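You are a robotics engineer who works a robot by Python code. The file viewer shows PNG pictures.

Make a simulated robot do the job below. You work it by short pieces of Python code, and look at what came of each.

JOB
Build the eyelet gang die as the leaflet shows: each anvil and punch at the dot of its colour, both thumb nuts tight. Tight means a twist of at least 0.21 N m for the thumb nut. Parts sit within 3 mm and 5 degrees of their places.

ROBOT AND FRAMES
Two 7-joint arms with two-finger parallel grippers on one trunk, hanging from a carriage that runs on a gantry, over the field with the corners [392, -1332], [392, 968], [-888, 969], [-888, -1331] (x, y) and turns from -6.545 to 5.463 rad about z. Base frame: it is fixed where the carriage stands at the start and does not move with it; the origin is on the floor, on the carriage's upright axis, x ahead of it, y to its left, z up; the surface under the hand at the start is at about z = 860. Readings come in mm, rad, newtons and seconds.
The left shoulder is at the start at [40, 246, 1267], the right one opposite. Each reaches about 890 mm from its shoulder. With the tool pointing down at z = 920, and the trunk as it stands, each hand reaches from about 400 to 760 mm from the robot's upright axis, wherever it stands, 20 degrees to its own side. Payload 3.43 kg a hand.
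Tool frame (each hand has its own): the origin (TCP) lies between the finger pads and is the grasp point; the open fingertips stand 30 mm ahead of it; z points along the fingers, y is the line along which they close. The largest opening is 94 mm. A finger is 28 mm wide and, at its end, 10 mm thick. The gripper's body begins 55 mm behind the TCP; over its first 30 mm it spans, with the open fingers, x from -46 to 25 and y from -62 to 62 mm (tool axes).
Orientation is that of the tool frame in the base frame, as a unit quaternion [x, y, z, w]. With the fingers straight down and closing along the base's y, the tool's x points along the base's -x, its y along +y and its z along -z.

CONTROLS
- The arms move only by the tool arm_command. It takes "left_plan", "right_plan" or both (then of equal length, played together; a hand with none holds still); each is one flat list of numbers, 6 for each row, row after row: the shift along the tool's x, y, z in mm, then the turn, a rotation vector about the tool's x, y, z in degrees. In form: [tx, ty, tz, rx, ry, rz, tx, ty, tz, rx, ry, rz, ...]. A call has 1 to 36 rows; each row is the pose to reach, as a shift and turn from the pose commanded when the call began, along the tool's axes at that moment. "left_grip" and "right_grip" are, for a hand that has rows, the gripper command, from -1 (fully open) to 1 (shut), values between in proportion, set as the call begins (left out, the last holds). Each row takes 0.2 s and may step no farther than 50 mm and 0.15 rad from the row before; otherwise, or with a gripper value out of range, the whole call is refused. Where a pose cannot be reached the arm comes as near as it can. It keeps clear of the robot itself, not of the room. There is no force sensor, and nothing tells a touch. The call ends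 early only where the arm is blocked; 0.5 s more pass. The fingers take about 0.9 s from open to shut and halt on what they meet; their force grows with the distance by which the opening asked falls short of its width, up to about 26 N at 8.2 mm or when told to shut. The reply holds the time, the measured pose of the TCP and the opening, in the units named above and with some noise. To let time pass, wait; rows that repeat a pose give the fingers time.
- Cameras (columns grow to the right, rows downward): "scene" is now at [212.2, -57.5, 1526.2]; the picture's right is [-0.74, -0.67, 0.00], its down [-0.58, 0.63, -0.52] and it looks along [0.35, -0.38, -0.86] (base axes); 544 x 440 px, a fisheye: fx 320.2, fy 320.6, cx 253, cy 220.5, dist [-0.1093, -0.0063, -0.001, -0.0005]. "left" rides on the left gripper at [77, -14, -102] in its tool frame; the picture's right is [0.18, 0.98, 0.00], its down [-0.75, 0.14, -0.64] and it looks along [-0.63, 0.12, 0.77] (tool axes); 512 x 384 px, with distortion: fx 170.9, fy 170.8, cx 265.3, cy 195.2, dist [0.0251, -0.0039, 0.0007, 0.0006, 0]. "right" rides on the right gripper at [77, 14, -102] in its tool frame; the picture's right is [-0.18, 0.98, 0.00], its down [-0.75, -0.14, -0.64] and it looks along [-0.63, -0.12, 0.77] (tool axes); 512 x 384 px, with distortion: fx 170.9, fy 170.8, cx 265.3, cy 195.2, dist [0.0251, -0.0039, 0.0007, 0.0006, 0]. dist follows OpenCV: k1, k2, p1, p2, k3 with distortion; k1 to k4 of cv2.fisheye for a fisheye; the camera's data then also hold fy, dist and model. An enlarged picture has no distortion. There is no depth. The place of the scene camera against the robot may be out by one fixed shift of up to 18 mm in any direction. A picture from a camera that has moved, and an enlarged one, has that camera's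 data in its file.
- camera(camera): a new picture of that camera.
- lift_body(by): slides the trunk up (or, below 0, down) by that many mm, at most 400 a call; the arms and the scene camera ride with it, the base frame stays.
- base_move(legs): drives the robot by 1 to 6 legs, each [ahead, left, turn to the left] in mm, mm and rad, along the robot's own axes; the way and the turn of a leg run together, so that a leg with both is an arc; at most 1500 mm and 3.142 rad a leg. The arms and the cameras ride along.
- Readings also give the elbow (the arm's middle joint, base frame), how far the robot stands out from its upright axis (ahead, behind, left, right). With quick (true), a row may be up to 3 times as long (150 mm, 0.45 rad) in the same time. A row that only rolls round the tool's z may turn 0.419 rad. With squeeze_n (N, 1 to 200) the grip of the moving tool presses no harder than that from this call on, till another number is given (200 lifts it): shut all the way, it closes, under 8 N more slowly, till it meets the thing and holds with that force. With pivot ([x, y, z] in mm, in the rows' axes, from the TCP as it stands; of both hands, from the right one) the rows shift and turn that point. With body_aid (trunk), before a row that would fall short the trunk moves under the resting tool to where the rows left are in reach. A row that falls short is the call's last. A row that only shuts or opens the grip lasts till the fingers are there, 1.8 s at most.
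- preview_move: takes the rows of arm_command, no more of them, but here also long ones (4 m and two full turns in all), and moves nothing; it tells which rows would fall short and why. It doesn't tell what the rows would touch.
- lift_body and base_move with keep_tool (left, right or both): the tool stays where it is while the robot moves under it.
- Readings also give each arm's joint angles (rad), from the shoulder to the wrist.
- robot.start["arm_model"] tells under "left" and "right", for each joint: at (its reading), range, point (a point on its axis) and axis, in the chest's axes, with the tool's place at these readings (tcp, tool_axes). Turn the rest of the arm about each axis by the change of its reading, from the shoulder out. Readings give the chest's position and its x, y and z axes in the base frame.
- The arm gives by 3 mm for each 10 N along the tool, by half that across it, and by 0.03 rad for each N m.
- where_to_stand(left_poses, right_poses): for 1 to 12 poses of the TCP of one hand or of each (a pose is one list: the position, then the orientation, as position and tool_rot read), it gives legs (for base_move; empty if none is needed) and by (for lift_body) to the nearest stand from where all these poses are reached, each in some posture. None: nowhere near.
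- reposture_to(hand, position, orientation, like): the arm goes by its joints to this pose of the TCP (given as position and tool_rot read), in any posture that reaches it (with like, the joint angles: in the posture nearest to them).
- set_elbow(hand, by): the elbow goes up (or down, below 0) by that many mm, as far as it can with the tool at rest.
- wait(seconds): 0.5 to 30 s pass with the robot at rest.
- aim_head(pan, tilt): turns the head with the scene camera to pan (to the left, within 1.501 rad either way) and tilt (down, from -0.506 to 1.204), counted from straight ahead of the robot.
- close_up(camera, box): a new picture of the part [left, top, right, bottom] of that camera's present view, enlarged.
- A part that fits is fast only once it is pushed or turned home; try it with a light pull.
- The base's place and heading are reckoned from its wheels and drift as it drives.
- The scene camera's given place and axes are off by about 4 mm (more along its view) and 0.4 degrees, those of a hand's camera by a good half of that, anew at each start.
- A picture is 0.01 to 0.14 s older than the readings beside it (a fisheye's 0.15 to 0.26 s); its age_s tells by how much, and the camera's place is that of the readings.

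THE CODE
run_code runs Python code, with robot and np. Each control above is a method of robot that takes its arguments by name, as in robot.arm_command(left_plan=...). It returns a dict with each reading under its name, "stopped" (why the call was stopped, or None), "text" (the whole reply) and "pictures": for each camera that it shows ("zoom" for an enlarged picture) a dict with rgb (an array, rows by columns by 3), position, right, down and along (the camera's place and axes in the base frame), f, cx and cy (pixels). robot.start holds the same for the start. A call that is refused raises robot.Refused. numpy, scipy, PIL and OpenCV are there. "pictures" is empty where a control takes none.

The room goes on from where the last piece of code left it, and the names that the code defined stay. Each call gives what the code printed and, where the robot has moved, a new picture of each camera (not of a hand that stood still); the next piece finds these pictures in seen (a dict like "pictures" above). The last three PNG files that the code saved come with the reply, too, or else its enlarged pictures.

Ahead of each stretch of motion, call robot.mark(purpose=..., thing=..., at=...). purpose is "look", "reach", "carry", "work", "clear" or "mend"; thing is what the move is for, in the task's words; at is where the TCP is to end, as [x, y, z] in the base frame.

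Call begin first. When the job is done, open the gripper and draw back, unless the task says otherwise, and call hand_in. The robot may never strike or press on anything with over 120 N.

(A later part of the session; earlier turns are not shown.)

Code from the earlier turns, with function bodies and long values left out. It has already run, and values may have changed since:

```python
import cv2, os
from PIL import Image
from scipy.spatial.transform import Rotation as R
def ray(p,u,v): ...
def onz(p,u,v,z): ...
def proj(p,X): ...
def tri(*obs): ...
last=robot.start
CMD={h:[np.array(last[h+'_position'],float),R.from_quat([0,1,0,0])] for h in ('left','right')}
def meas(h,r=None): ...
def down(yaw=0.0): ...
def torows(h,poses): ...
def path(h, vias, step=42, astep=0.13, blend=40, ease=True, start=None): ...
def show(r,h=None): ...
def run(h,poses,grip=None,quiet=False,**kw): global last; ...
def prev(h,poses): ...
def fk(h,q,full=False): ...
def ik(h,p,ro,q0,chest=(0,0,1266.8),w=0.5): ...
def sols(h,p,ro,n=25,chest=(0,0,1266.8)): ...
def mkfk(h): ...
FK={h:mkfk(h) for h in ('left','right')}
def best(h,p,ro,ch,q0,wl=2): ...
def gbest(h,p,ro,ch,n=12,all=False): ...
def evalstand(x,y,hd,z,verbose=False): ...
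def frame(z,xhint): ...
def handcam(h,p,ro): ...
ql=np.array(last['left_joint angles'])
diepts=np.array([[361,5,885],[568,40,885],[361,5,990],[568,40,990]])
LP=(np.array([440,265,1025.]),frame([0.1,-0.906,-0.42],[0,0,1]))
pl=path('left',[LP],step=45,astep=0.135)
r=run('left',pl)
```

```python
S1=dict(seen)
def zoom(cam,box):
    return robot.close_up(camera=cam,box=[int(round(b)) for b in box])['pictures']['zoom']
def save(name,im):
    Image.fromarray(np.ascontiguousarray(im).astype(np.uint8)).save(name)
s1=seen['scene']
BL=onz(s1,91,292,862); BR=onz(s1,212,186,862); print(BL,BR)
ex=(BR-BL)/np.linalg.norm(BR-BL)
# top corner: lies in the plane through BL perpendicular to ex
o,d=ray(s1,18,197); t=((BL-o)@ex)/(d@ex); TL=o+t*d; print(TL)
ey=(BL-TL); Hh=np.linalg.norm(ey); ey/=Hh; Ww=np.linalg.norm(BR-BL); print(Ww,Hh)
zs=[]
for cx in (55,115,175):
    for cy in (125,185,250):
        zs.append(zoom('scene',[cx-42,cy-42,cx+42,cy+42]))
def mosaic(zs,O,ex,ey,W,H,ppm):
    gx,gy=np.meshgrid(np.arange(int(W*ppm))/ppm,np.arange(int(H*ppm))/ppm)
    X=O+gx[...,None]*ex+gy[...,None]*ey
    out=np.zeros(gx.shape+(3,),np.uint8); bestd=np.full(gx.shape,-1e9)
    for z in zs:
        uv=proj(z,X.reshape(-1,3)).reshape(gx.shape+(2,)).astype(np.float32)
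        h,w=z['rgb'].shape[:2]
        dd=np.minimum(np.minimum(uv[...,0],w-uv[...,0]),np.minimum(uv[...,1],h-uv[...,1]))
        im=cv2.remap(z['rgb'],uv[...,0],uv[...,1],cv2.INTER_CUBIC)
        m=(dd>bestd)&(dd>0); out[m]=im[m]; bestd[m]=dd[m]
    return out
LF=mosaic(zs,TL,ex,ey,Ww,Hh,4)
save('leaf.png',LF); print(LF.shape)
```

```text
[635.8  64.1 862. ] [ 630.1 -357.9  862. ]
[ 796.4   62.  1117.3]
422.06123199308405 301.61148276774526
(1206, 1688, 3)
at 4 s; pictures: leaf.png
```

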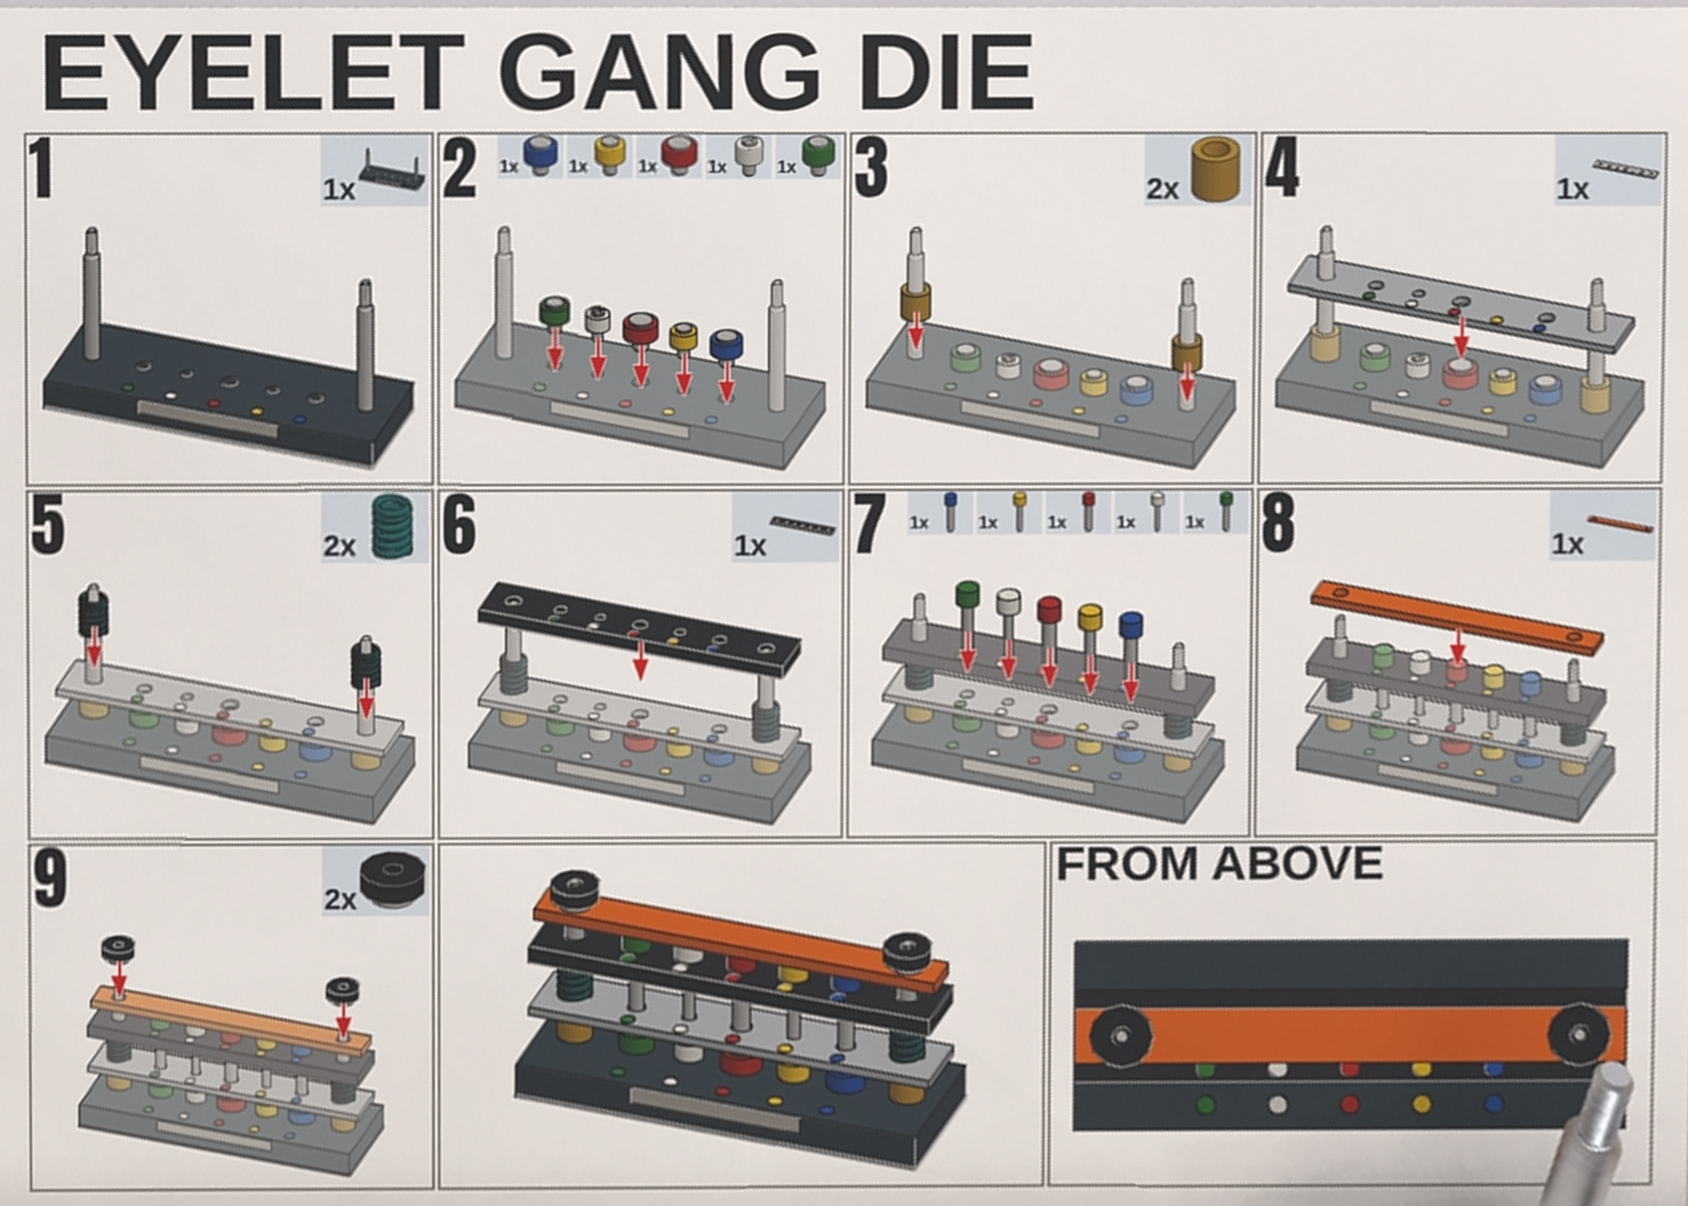

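```python
def tile(ims,n):
    h=max(i.shape[0] for i in ims); w=max(i.shape[1] for i in ims)
    rows=(len(ims)+n-1)//n; out=np.zeros((rows*h,n*w,3),np.uint8)
    for k,i in enumerate(ims): out[(k//n)*h:(k//n)*h+i.shape[0],(k%n)*w:(k%n)*w+i.shape[1]]=i
    return out
def virt(cam,target,size_mm,px=1000,up=None,ref=None):
    # virtual pinhole view aimed at a point, stitched from enlarged pictures of the present view
    ref=ref or robot.camera(camera=cam)['pictures'][cam]
    o=np.array(ref['position'],float); a=np.array(target,float)-o; D=np.linalg.norm(a); a/=D
    dn=np.array([0,0,-1.]) if up is None else -np.array(up,float)
    dn=dn-a*(dn@a); dn/=np.linalg.norm(dn); rt=np.cross(dn,a)
    sz=np.broadcast_to(size_mm,2).astype(float); W=px; H=int(px*sz[1]/sz[0]); f=px*D/sz[0]
    V=dict(position=o,right=rt,down=dn,along=a,f=f,cx=W/2,cy=H/2)
    gx,gy=np.meshgrid((np.arange(W)-W/2)/f,(np.arange(H)-H/2)/f)
    Dd=a+gx[...,None]*rt+gy[...,None]*dn
    uv=proj(ref,o+100*Dd[::10,::10].reshape(-1,3)); h,w=ref['rgb'].shape[:2]
    lo=np.maximum(uv.min(0)-3,0); hi=np.minimum(uv.max(0)+4,[w,h])
    mag=min(6,max(1.5,f/ref['f'])); bw=np.array([w,w if cam=='scene' else h])/mag*(0.8 if cam=='scene' else 0.97)
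    bw=np.minimum(bw,[w,h])
    n=np.maximum(1,np.ceil((hi-lo-6)/(bw-6))).astype(int)
    out=np.zeros((H,W,3),np.uint8); bd=np.full((H,W),-1e9)
    for i in range(n[0]):
        for j in range(n[1]):
            c=np.array([(lo[k]+hi[k])/2 if n[k]==1 else lo[k]+bw[k]/2+(hi[k]-lo[k]-bw[k])*m/(n[k]-1) for k,m in ((0,i),(1,j))])
            c=np.clip(c,bw/2,np.array([w,h])-bw/2)
            z=zoom(cam,[c[0]-bw[0]/2,c[1]-bw[1]/2,c[0]+bw[0]/2,c[1]+bw[1]/2])
            # same camera axes as ref, so map by direction only
            cc=np.stack([Dd@np.array(ref[k]) for k in ('right','down','along')],-1)
            u=(cc[...,0]/cc[...,2]*z['f']+z['cx']).astype(np.float32); v=(cc[...,1]/cc[...,2]*z['f']+z['cy']).astype(np.float32)
            zh,zw=z['rgb'].shape[:2]; dd=np.minimum(np.minimum(u,zw-1-u),np.minimum(v,zh-1-v))
            im=cv2.remap(z['rgb'],u,v,cv2.INTER_CUBIC); m=(dd>bd)&(dd>0); out[m]=im[m]; bd[m]=dd[m]
    V['rgb']=out; V['cam']=cam; V['ref']=ref
    return V
def grid(im,step=100):
    im=im.copy(); h,w=im.shape[:2]
    for x in range(0,w,step):
        cv2.line(im,(x,0),(x,8),(255,0,0),1); cv2.putText(im,str(x),(x+2,20),0,0.4,(255,0,0),1)
    for y in range(step,h,step):
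        cv2.line(im,(0,y),(8,y),(255,0,0),1); cv2.putText(im,str(y),(10,y+4),0,0.4,(255,0,0),1)
    return im
A_die=virt('scene',[465,-320,920],[340,260],1400); save('a.png',grid(A_die['rgb']))
A_tray=virt('scene',[450,-660,890],[480,400],1400); save('b.png',grid(A_tray['rgb']))
A_r=virt('right',[400,-680,880],[620,400],1500,up=[1,0,0]); save('c.png',grid(A_r['rgb']))
```

```text
at 4 s; pictures: a.png, b.png, c.png
```

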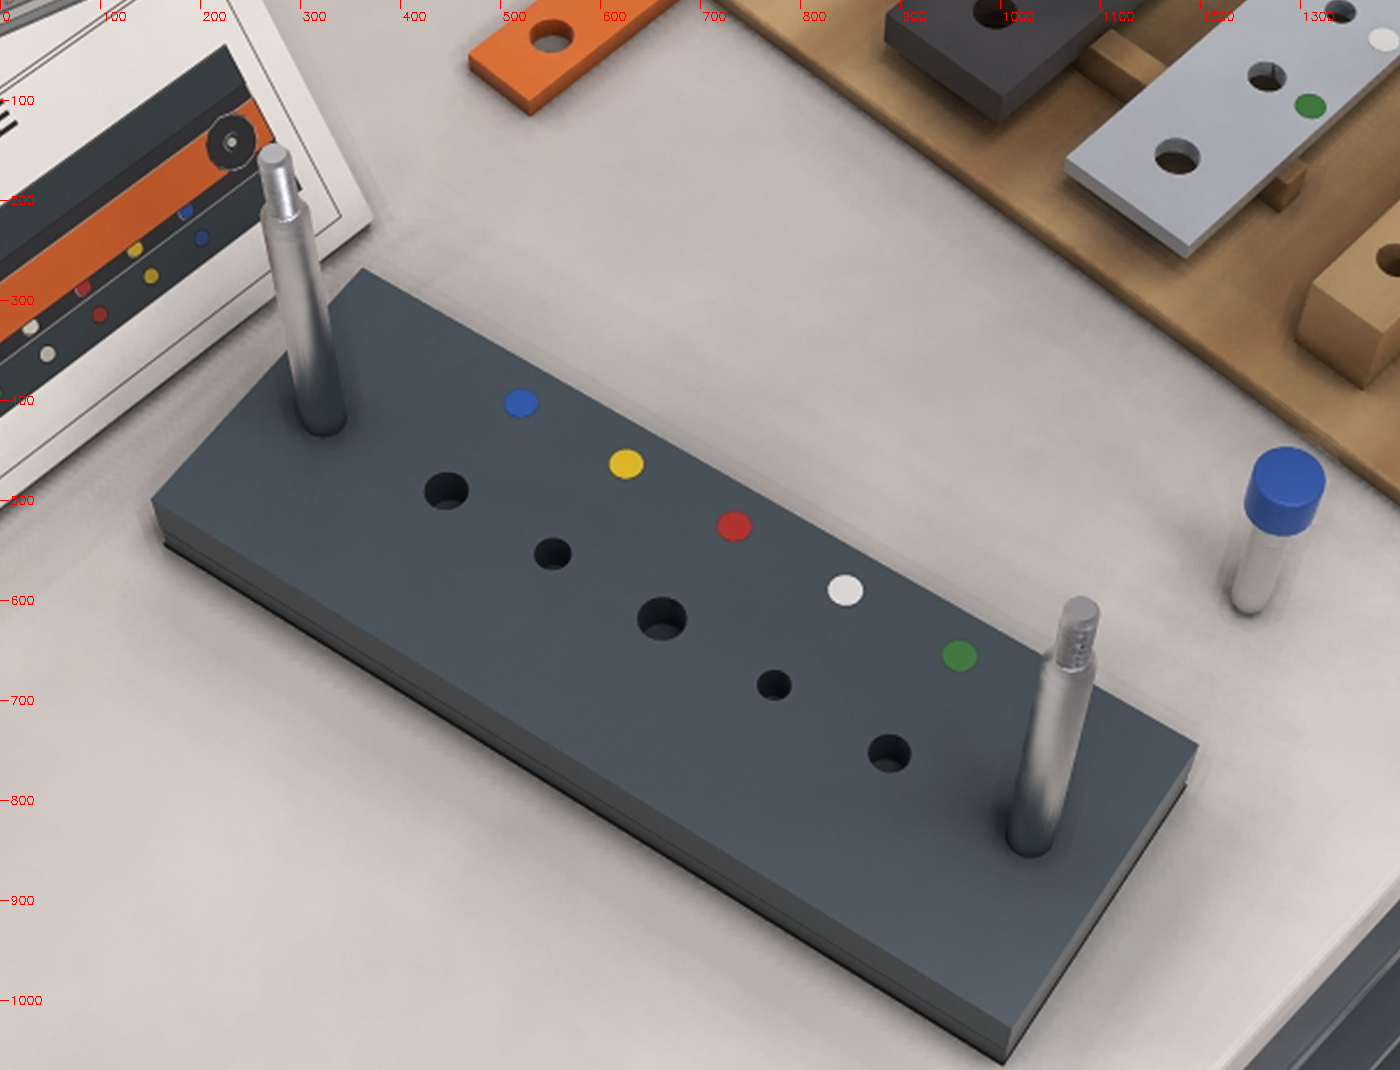

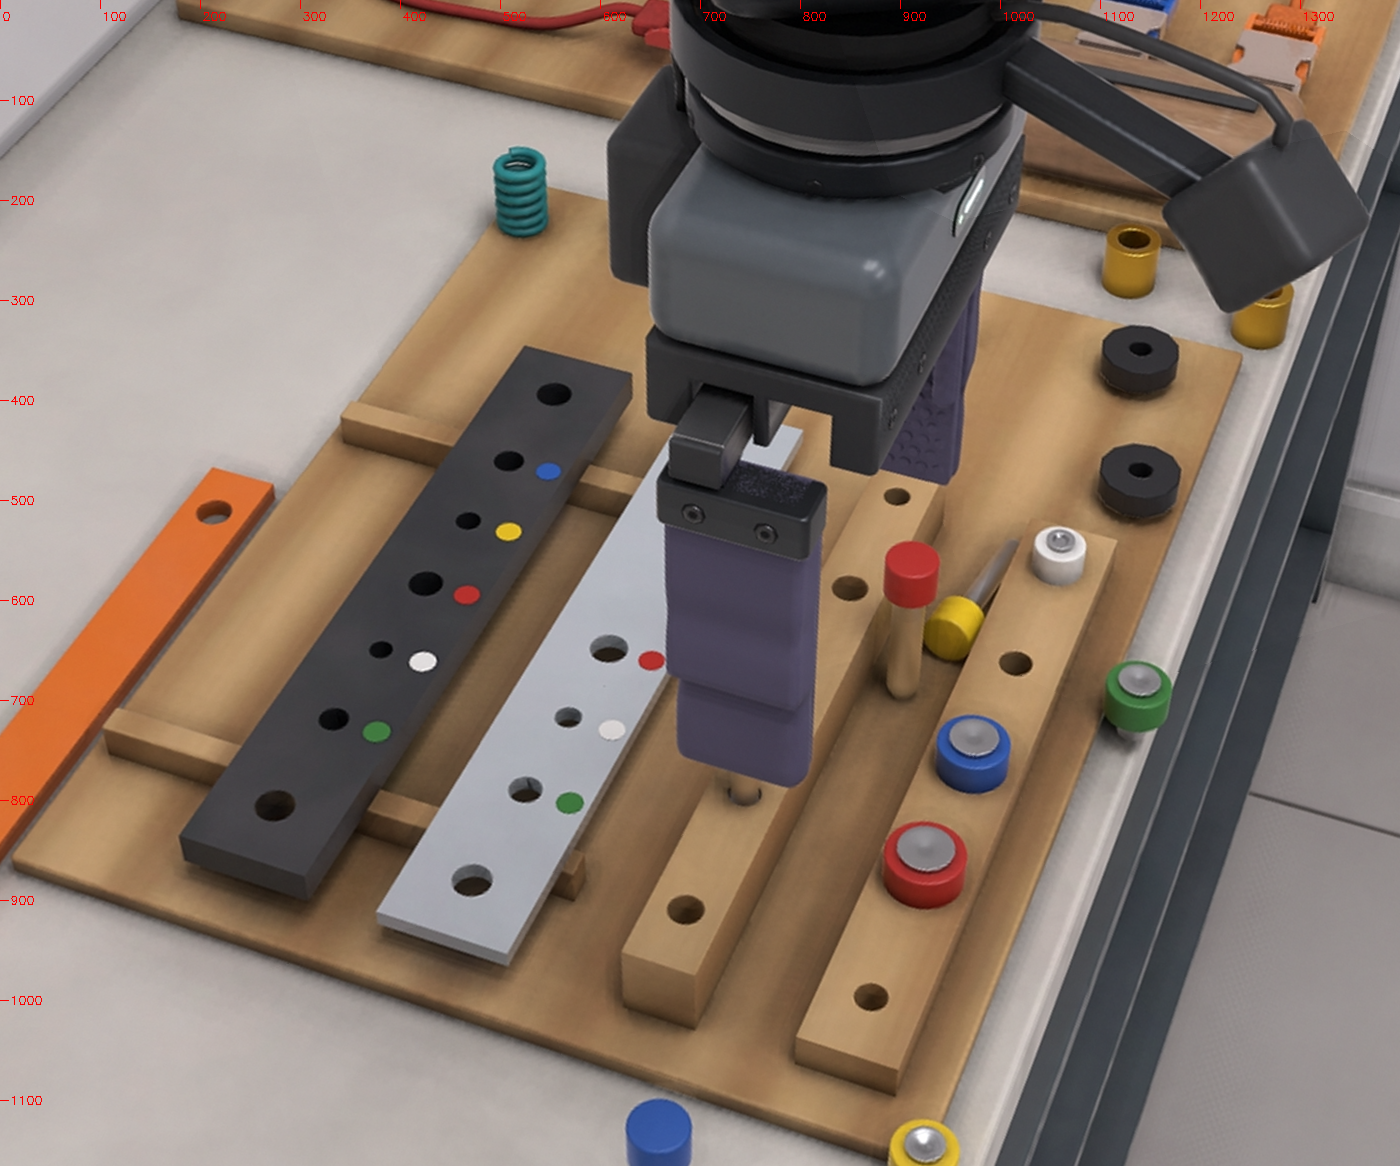

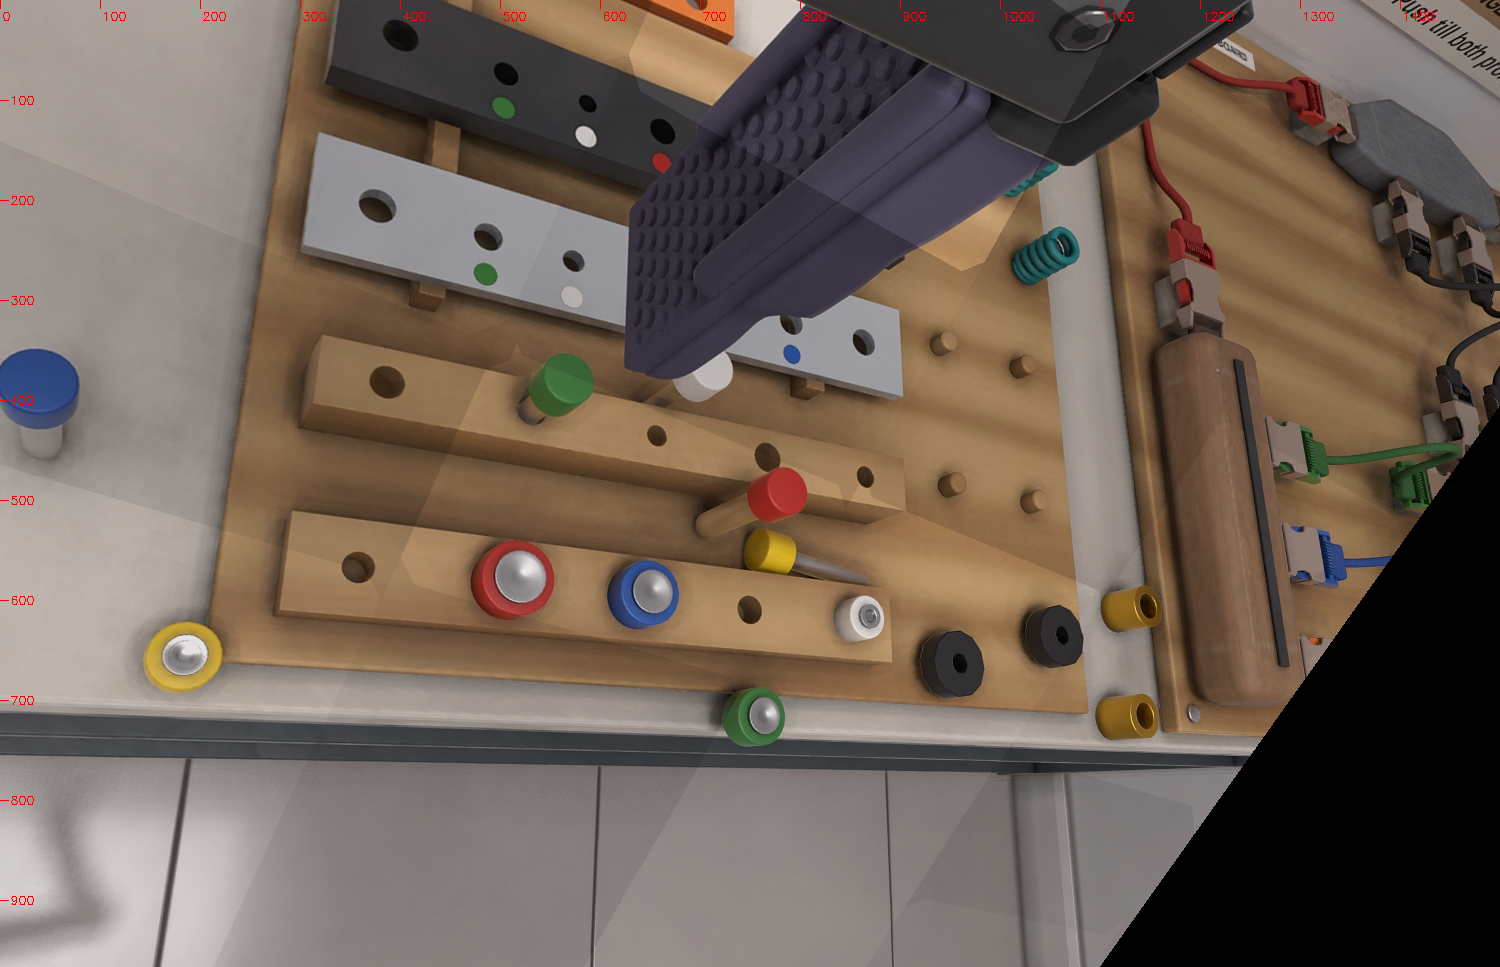

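```python
A_rd=virt('right',[400,-380,910],[300,260],1200,up=[1,0,0]); save('a.png',grid(A_rd['rgb']))
A_l=virt('left',[465,-320,930],[340,200],1000); save('b.png',grid(A_l['rgb']))
```

```text
at 4 s; pictures: a.png, b.png
```

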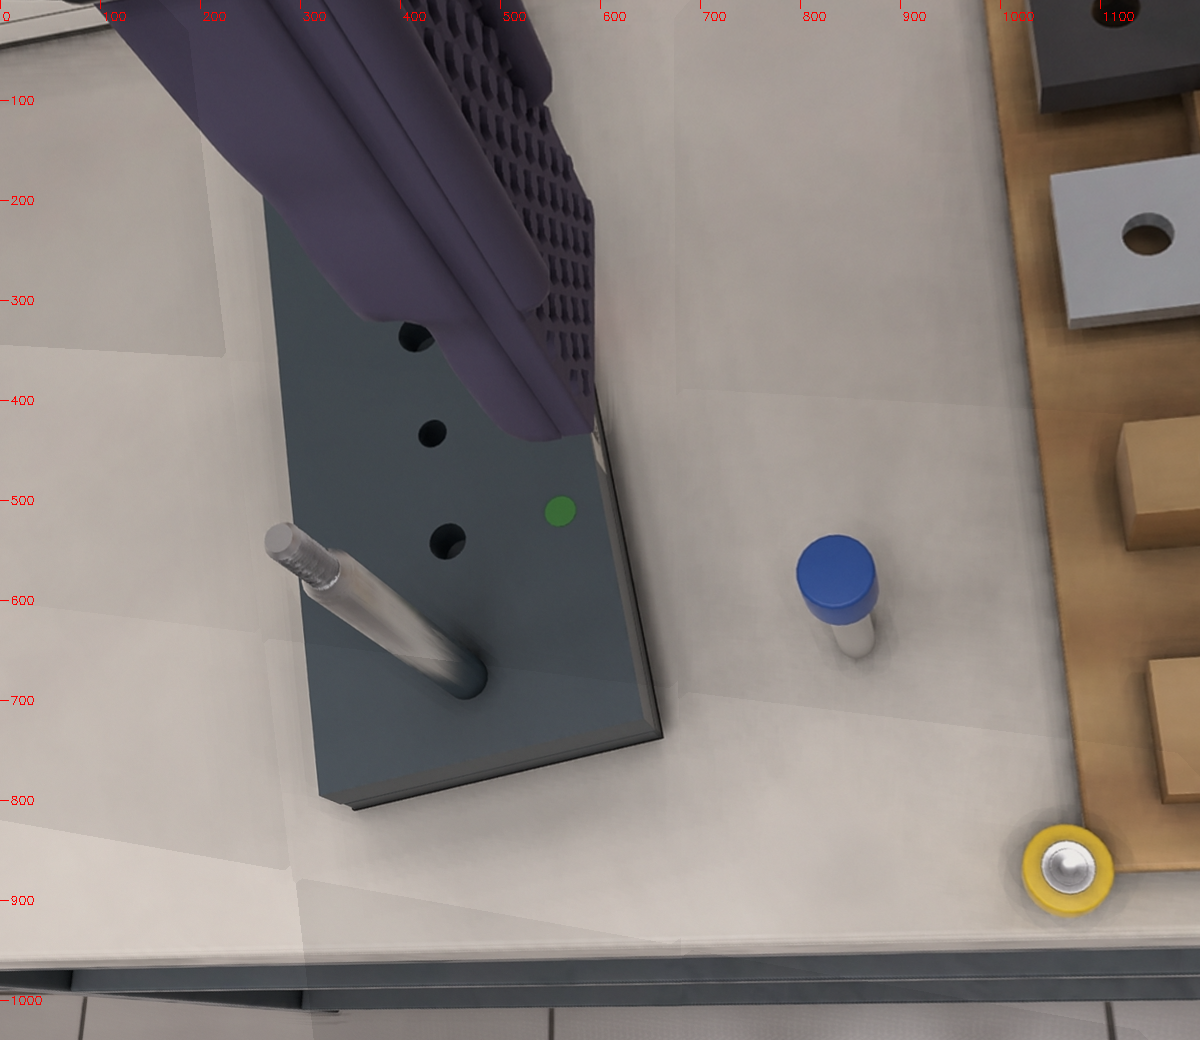

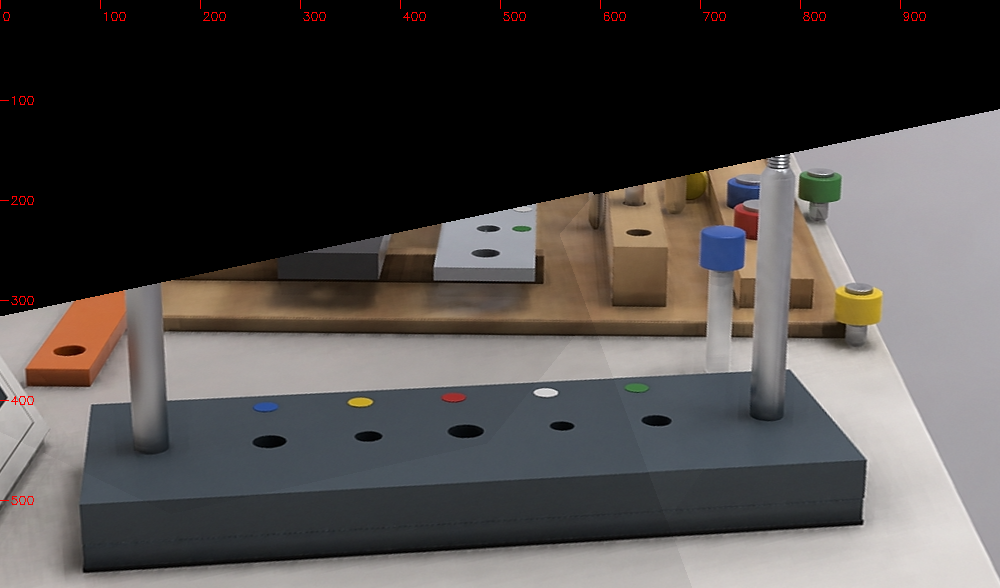

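```python
def T(n,*o):
    X,e=tri(*o); print(n,X,e); return X
T('green hole',(A_die,889,753),(A_rd,447,541),(A_l,656,421))
T('green hole RL',(A_rd,447,541),(A_l,656,421))
T('green dot RL',(A_rd,560,511),(A_l,636,388))
T('white hole RL',(A_rd,432,433),(A_l,562,426))
T('corner RL',(A_rd,319,795),(A_l,866,460))
T('corner bottom RL',(A_rd,353,809),(A_l,863,524))
T('blue punch top RL',(A_rd,836,571),(A_l,722,233))
T('yellow anvil top RL',(A_rd,1068,867),(A_l,859,288))
T('post top',(A_die,1081,611),(A_rd,282,542))
T('post base',(A_die,1029,836),(A_rd,466,678),(A_l,767,414))
T('post2 base',(A_die,323,416),(A_l,151,448))
T('blue hole',(A_die,446,491),(A_l,269,441))
for n,a in dict(green=(889,753),white=(774,685),red=(662,619),yellow=(552,554),blue=(446,491),p1=(1029,836),p2=(323,416),c1=(1198,745),c2=(1010,1025),c3=(153,497),c4=(363,268)).items(): print(n,onz(A_die,*a,884))
for n,a,b in [('red anv',(925,851),(521,576)),('blue anv',(974,737),(652,591)),('white anv',(1061,540),(869,615)),('green anv',(1139,679),(764,715)),('red punch',(912,560),(781,493)),('nut1',(1140,470),(960,663)),('nut2',(1141,349),(1062,635)),('sp2',(1134,238),(1148,605)),('grey h',(471,880),(377,206)),('black h',(274,805),(400,35)),('rackA',(871,997),(358,567)),('rackP',(686,909),(387,382)),('ypunch head',(954,628),(770,552)),('ypunch tip',(1015,540),(866,580))]:
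    T(n,(A_tray,*a),(A_r,*b))
```

```text
green hole [ 408.4 -327.   879.6] [4.3, 1.7, 2.7]
green hole RL [ 410.  -328.3  880.7] [0.5, 0.5]
green dot RL [ 415.7 -361.1  880.8] [0.4, 0.4]
white hole RL [ 443.3 -322.4  881. ] [0.2, 0.2]
corner RL [ 341.1 -294.9  880.5] [0.9, 0.9]
corner bottom RL [ 341.  -294.5  857.4] [0.8, 0.8]
blue punch top RL [ 379.2 -438.2  918.1] [0.3, 0.3]
yellow anvil top RL [ 315.9 -483.9  881.1] [0.6, 0.6]
post top [ 368.2 -334.1  987.3] [2.7, 2.7]
post base [ 368.6 -334.   879.7] [4.4, 1.6, 3.0]
post2 base [ 580.2 -294.1  882.2] [1.8, 1.8]
blue hole [ 540.7 -300.8  882. ] [2.5, 2.5]
green [ 403.1 -322.8  884. ]
white [ 436.4 -317.   884. ]
red [ 469.8 -311.1  884. ]
yellow [ 503.4 -305.2  884. ]
blue [ 536.8 -299.5  884. ]
p1 [ 363.6 -329.6  884. ]
p2 [ 577.1 -293.   884. ]
c1 [ 349.7 -377.3  884. ]
c2 [ 335.2 -289.6  884. ]
c3 [ 590.2 -245.5  884. ]
c4 [ 605.1 -333.1  884. ]
red anv [ 347.1 -584.7  879. ] [3.5, 3.5]
blue anv [ 346.8 -635.5  880.7] [3.4, 3.4]
white anv [ 347.5 -741.8  876.4] [3.9, 3.9]
green anv [ 305.4 -699.2  860.5] [3.0, 3.0]
red punch [ 379.2 -663.7  925.4] [2.9, 2.9]
nut1 [ 336.4 -825.   843.1] [3.6, 3.6]
nut2 [ 352.9 -883.1  855.9] [4.3, 4.3]
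sp2 [ 332.5 -737.3 1018.9] [3.0, 3.0]
grey h [ 474.3 -520.9  881.5] [3.2, 3.2]
black h [ 541.6 -520.1  889.8] [3.1, 3.1]
rackA [ 346.3 -531.5  869.1] [3.2, 3.2]
rackP [ 406.3 -530.   887.3] [3.5, 3.5]
ypunch head [ 372.9 -699.4  862.9] [4.0, 4.0]
ypunch tip [ 366.2 -751.1  862.5] [4.2, 4.2]
at 4 s; pictures: none, as the robot has not moved
```

```python
robot.mark(purpose='reach',thing='anvils',at=[353,-812,1128])
r=robot.base_move(legs=[[0,-335,0]]); last=r
print(r['text'])
for h in CMD: CMD[h]=list(meas(h,r))
```

```text
time: 6.2
left_position: [444.2, -68.3, 1026.0]
left_tool_rot: [0.626, -0.564, 0.4, 0.36]
left_width: 93.9
left_joint angles: [1.6, 1.386, -1.95, 1.89, -0.438, 0.782, -2.239]
left_elbow: [132.9, 241.4, 1258.0]
right_position: [348.1, -811.0, 1127.6]
right_tool_rot: [0.003, 1.0, -0.001, -0.001]
right_width: 93.9
right_joint angles: [0.0, 1.986, 0.105, 2.051, -1.461, 0.415, 2.096]
right_elbow: [68.5, -884.4, 1406.6]
trunk travel left (down, up): [-498.0, 283.0]
robot x, y, heading: [0.4, -331.4, -0.012]
stands out: [505.0, 94.0, 644.0, 636.0]
chest position: [-0.5, -333.3, 1266.2]
chest axes: [[1.0, -0.0046, 0.0], [0.0046, 1.0, -0.0002], [0.0, 0.0002, 1.0]]
head pan, tilt: [-0.833, 1.03]
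at 6 s; pictures: scene, right, left
```

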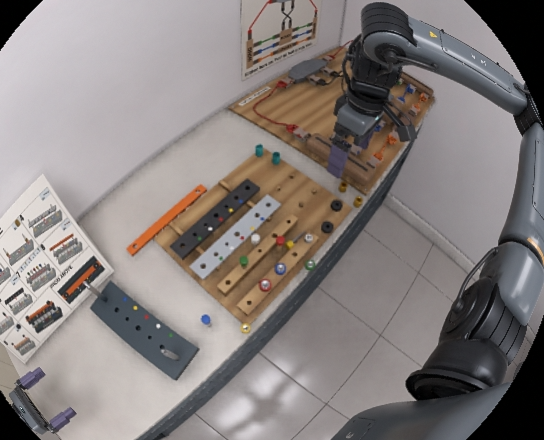

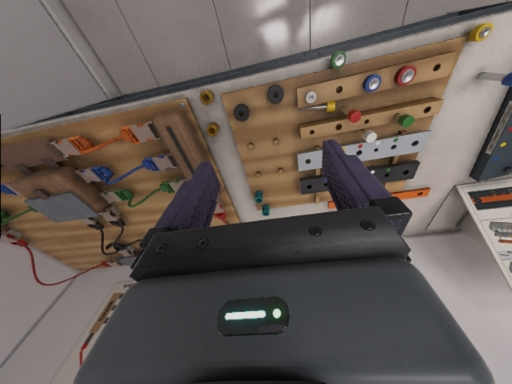

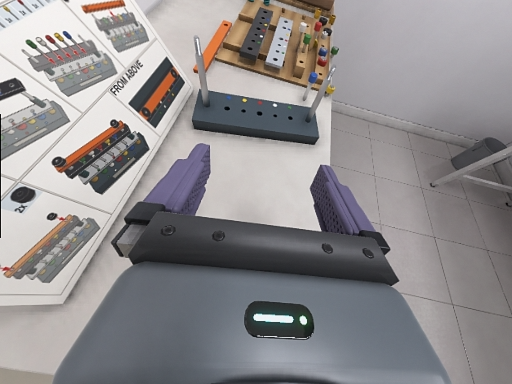

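```python
import time
t0=time.time()
B_tray=virt('scene',[470,-670,880],[560,440],1600,up=[1,0,0]); save('a.png',grid(B_tray['rgb']))
B_r=virt('right',[420,-720,880],[560,380],1600,up=[1,0,0]); save('b.png',grid(B_r['rgb']))
B_l=virt('left',[465,-320,930],[340,220],1400); save('c.png',grid(B_l['rgb']))
print(time.time()-t0)
print(robot.camera(camera='right'))
```

```text
105.14459872245789
{'stopped': None, 'text': 'taken', 'taken': '', 'pictures': {'right': {'position': array([ 270.7, -795.8, 1229.7]), 'right': array([0.2, 1. , 0. ]), 'down': array([ 0.8, -0.1,  0.6]), 'along': array([ 0.6, -0.1, -0.8]), 'f': 170.9, 'cx': 265.3, 'cy': 195.2, 'fy': 170.8, 'dist': array([ 0., -0.,  0.,  0.,  0.]), 'model': 'radial', 'age_s': 0.125, 'rgb': array([[[134, 129, 128],
        [135, 130, 129],
        [134, 128, 128],
        ...,
        [130, 125, 123],
        [125, 119, 118],
        [122, 116, 115]],

       [[134, 127, 127],
        [134, 128, 127],
        [135, 129, 129],
        ...,
        [ 87,  84,  83],
        [ 77,  74,  74],
        [ 72,  68,  68]],

       [[134, 127, 127],
        [134, 127, 127],
        [135, 129, 129],
        ...,
        [ 44,  42,  44],
        [ 47,  46,  47],
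        [ 52,  50,  52]],

       ...,

       [[133, 126, 125],
        [133, 125, 125],
        [133, 126, 125],
        ...,
        [178, 171, 172],
        [177, 170, 171],
        [178, 171, 172]],

       [[134, 126, 125],
        [134, 125, 125],
        [134, 126, 126],
        ...,
        [179, 171, 172],
        [179, 173, 173],
        [178, 171, 171]],

       [[134, 125, 126],
        [135, 127, 127],
        [135, 127, 126],
        ...,
        [180, 173, 173],
        [179, 172, 172],
        [177, 170, 170]]], shape=(384, 512, 3), dtype=uint8)}}}
at 6 s; pictures: a.png, b.png, c.png
```

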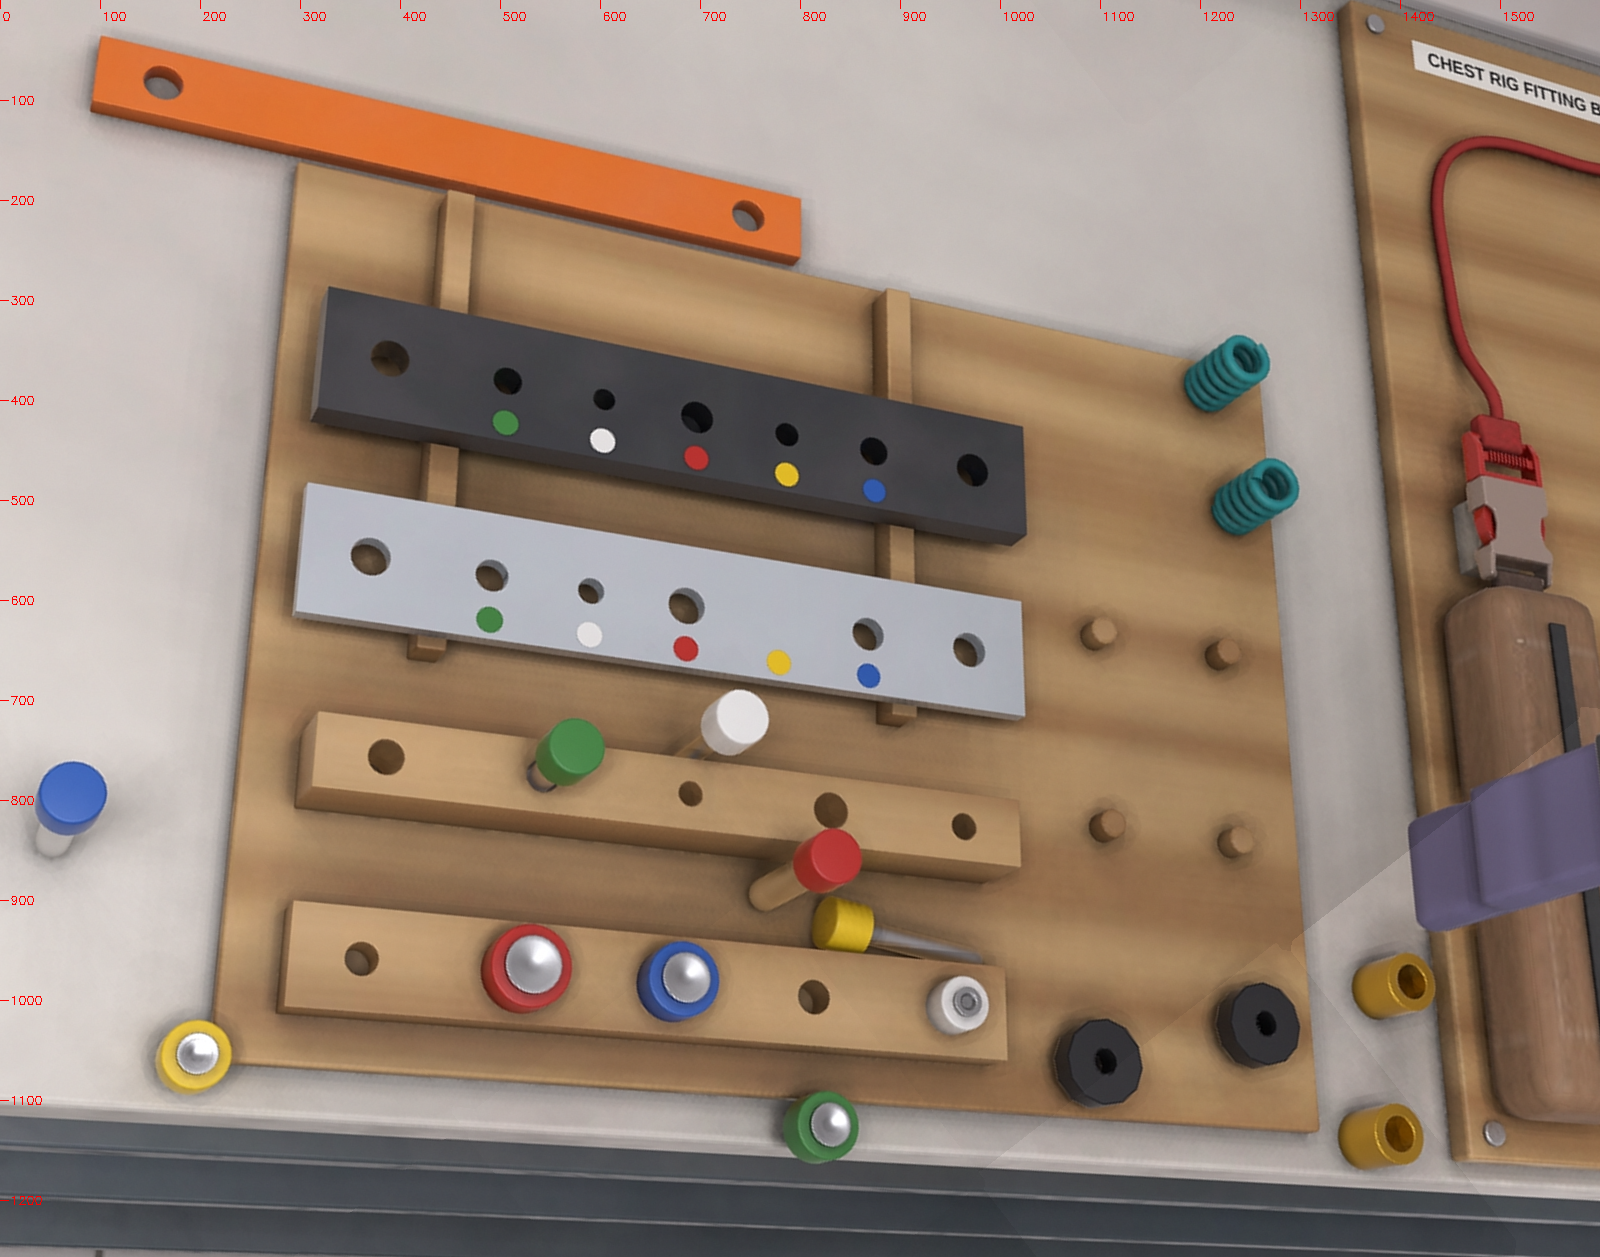

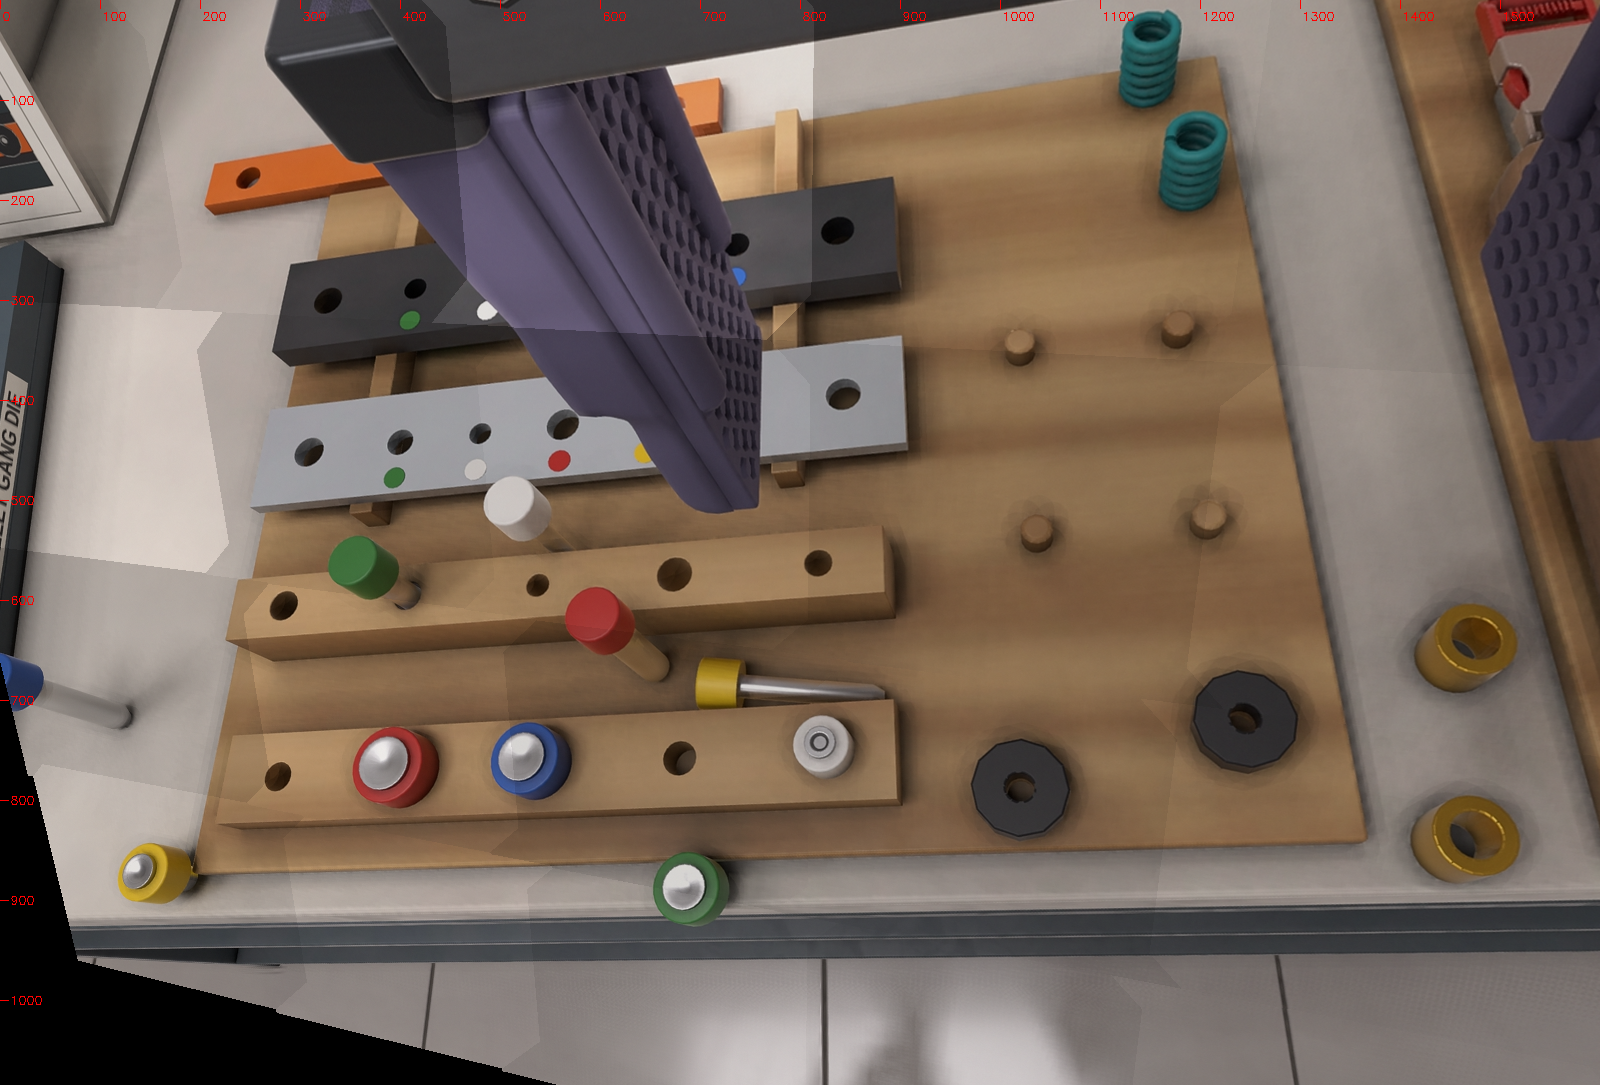

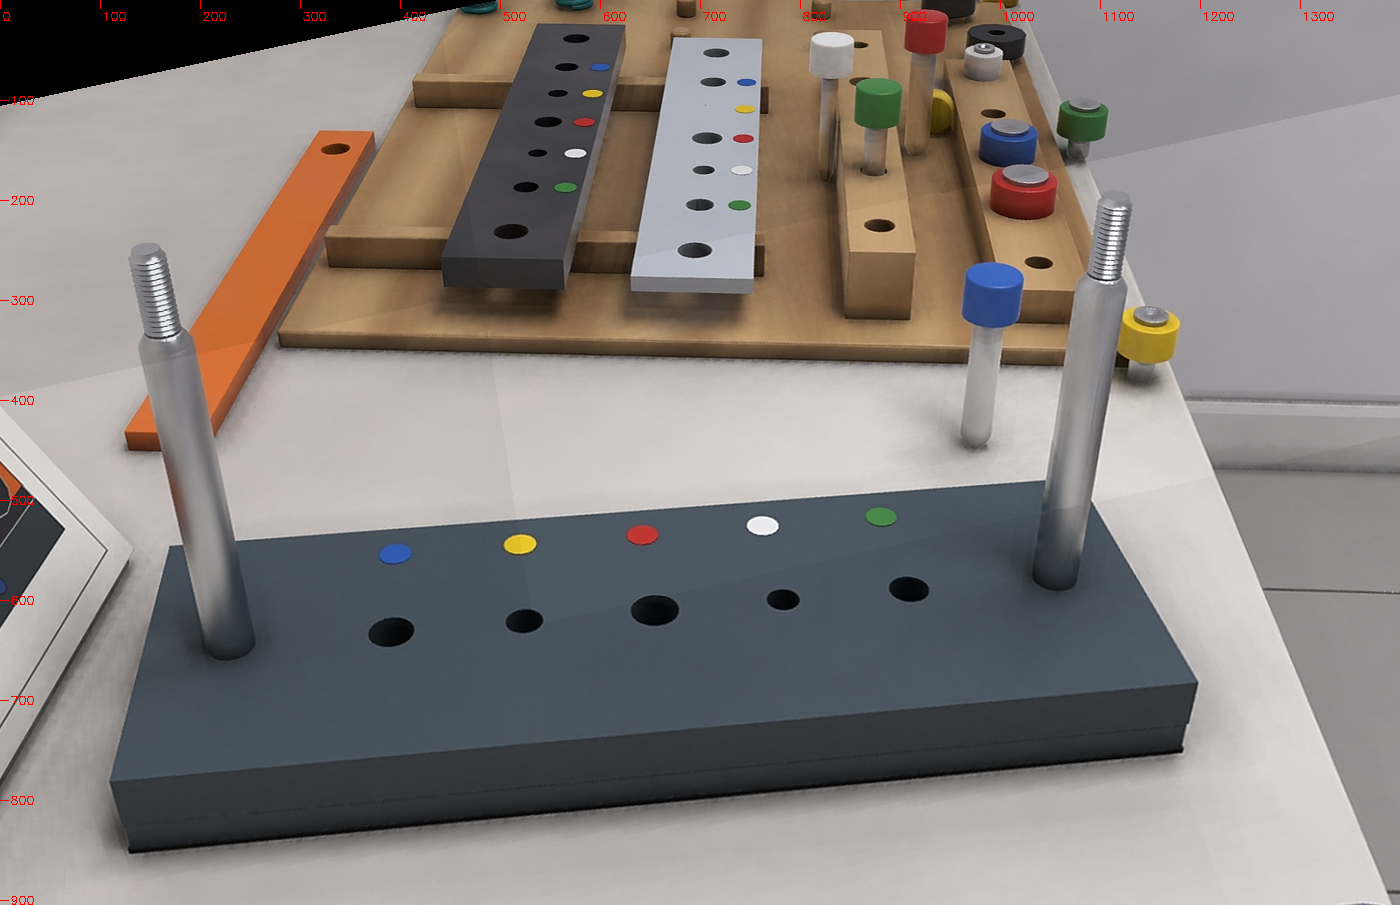

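```python
np.set_printoptions(precision=2,suppress=True,linewidth=160)
for i in range(4):
    t0=time.time(); p=robot.camera(camera='right')['pictures']['right']; print(p['position'],p['right'].tolist(),p['along'].tolist(),round(time.time()-t0,1))
for V in (B_r['ref'],seen['right']): print(V['position'],V['right'].tolist(),V['along'].tolist())
p0,r0=meas('right'); print(p0,r0.inv().apply(seen['right']['position']-p0), [np.round(r0.inv().apply(seen['right'][k]),4).tolist() for k in ('right','down','along')])
t0=time.time(); z=zoom('right',[300,60,385,124]); print(z['position'],z['right'].tolist(),z['f'],z['cx'],z['cy'],time.time()-t0)
print(seen['scene']['position'],B_tray['position'],last['right_tool_rot'])
```

```text
[ 270.7 -795.8 1229.7] [0.1889, 0.982, 0.0013] [0.6305, -0.1204, -0.7668] 1.1
[ 270.7 -795.8 1229.7] [0.1889, 0.982, 0.0013] [0.6305, -0.1204, -0.7668] 0.7
[ 270.7 -795.8 1229.7] [0.1889, 0.982, 0.0013] [0.6305, -0.1204, -0.7668] 0.6
[ 270.7 -795.8 1229.7] [0.1889, 0.982, 0.0013] [0.6305, -0.1204, -0.7668] 0.8
[ 270.7 -795.8 1229.7] [0.1889, 0.982, 0.0013] [0.6305, -0.1204, -0.7668]
[ 270.7 -795.8 1229.7] [0.1889, 0.982, 0.0013] [0.6305, -0.1204, -0.7668]
[ 348.1 -811.  1127.6] [  77.69   14.53 -101.97] [[-0.183, 0.9831, -0.0036], [-0.7525, -0.1424, -0.643], [-0.6327, -0.1151, 0.7658]]
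[ 270.7 -795.8 1229.7] [0.1889, 0.982, 0.0013] 1038.1 -205.7 810.7 0.9742851257324219
[ 211.3 -390.9 1524.4] [ 211.3 -390.9 1524.4] [0.003, 1.0, -0.001, -0.001]
at 6 s; pictures: 149_zoom.png
```

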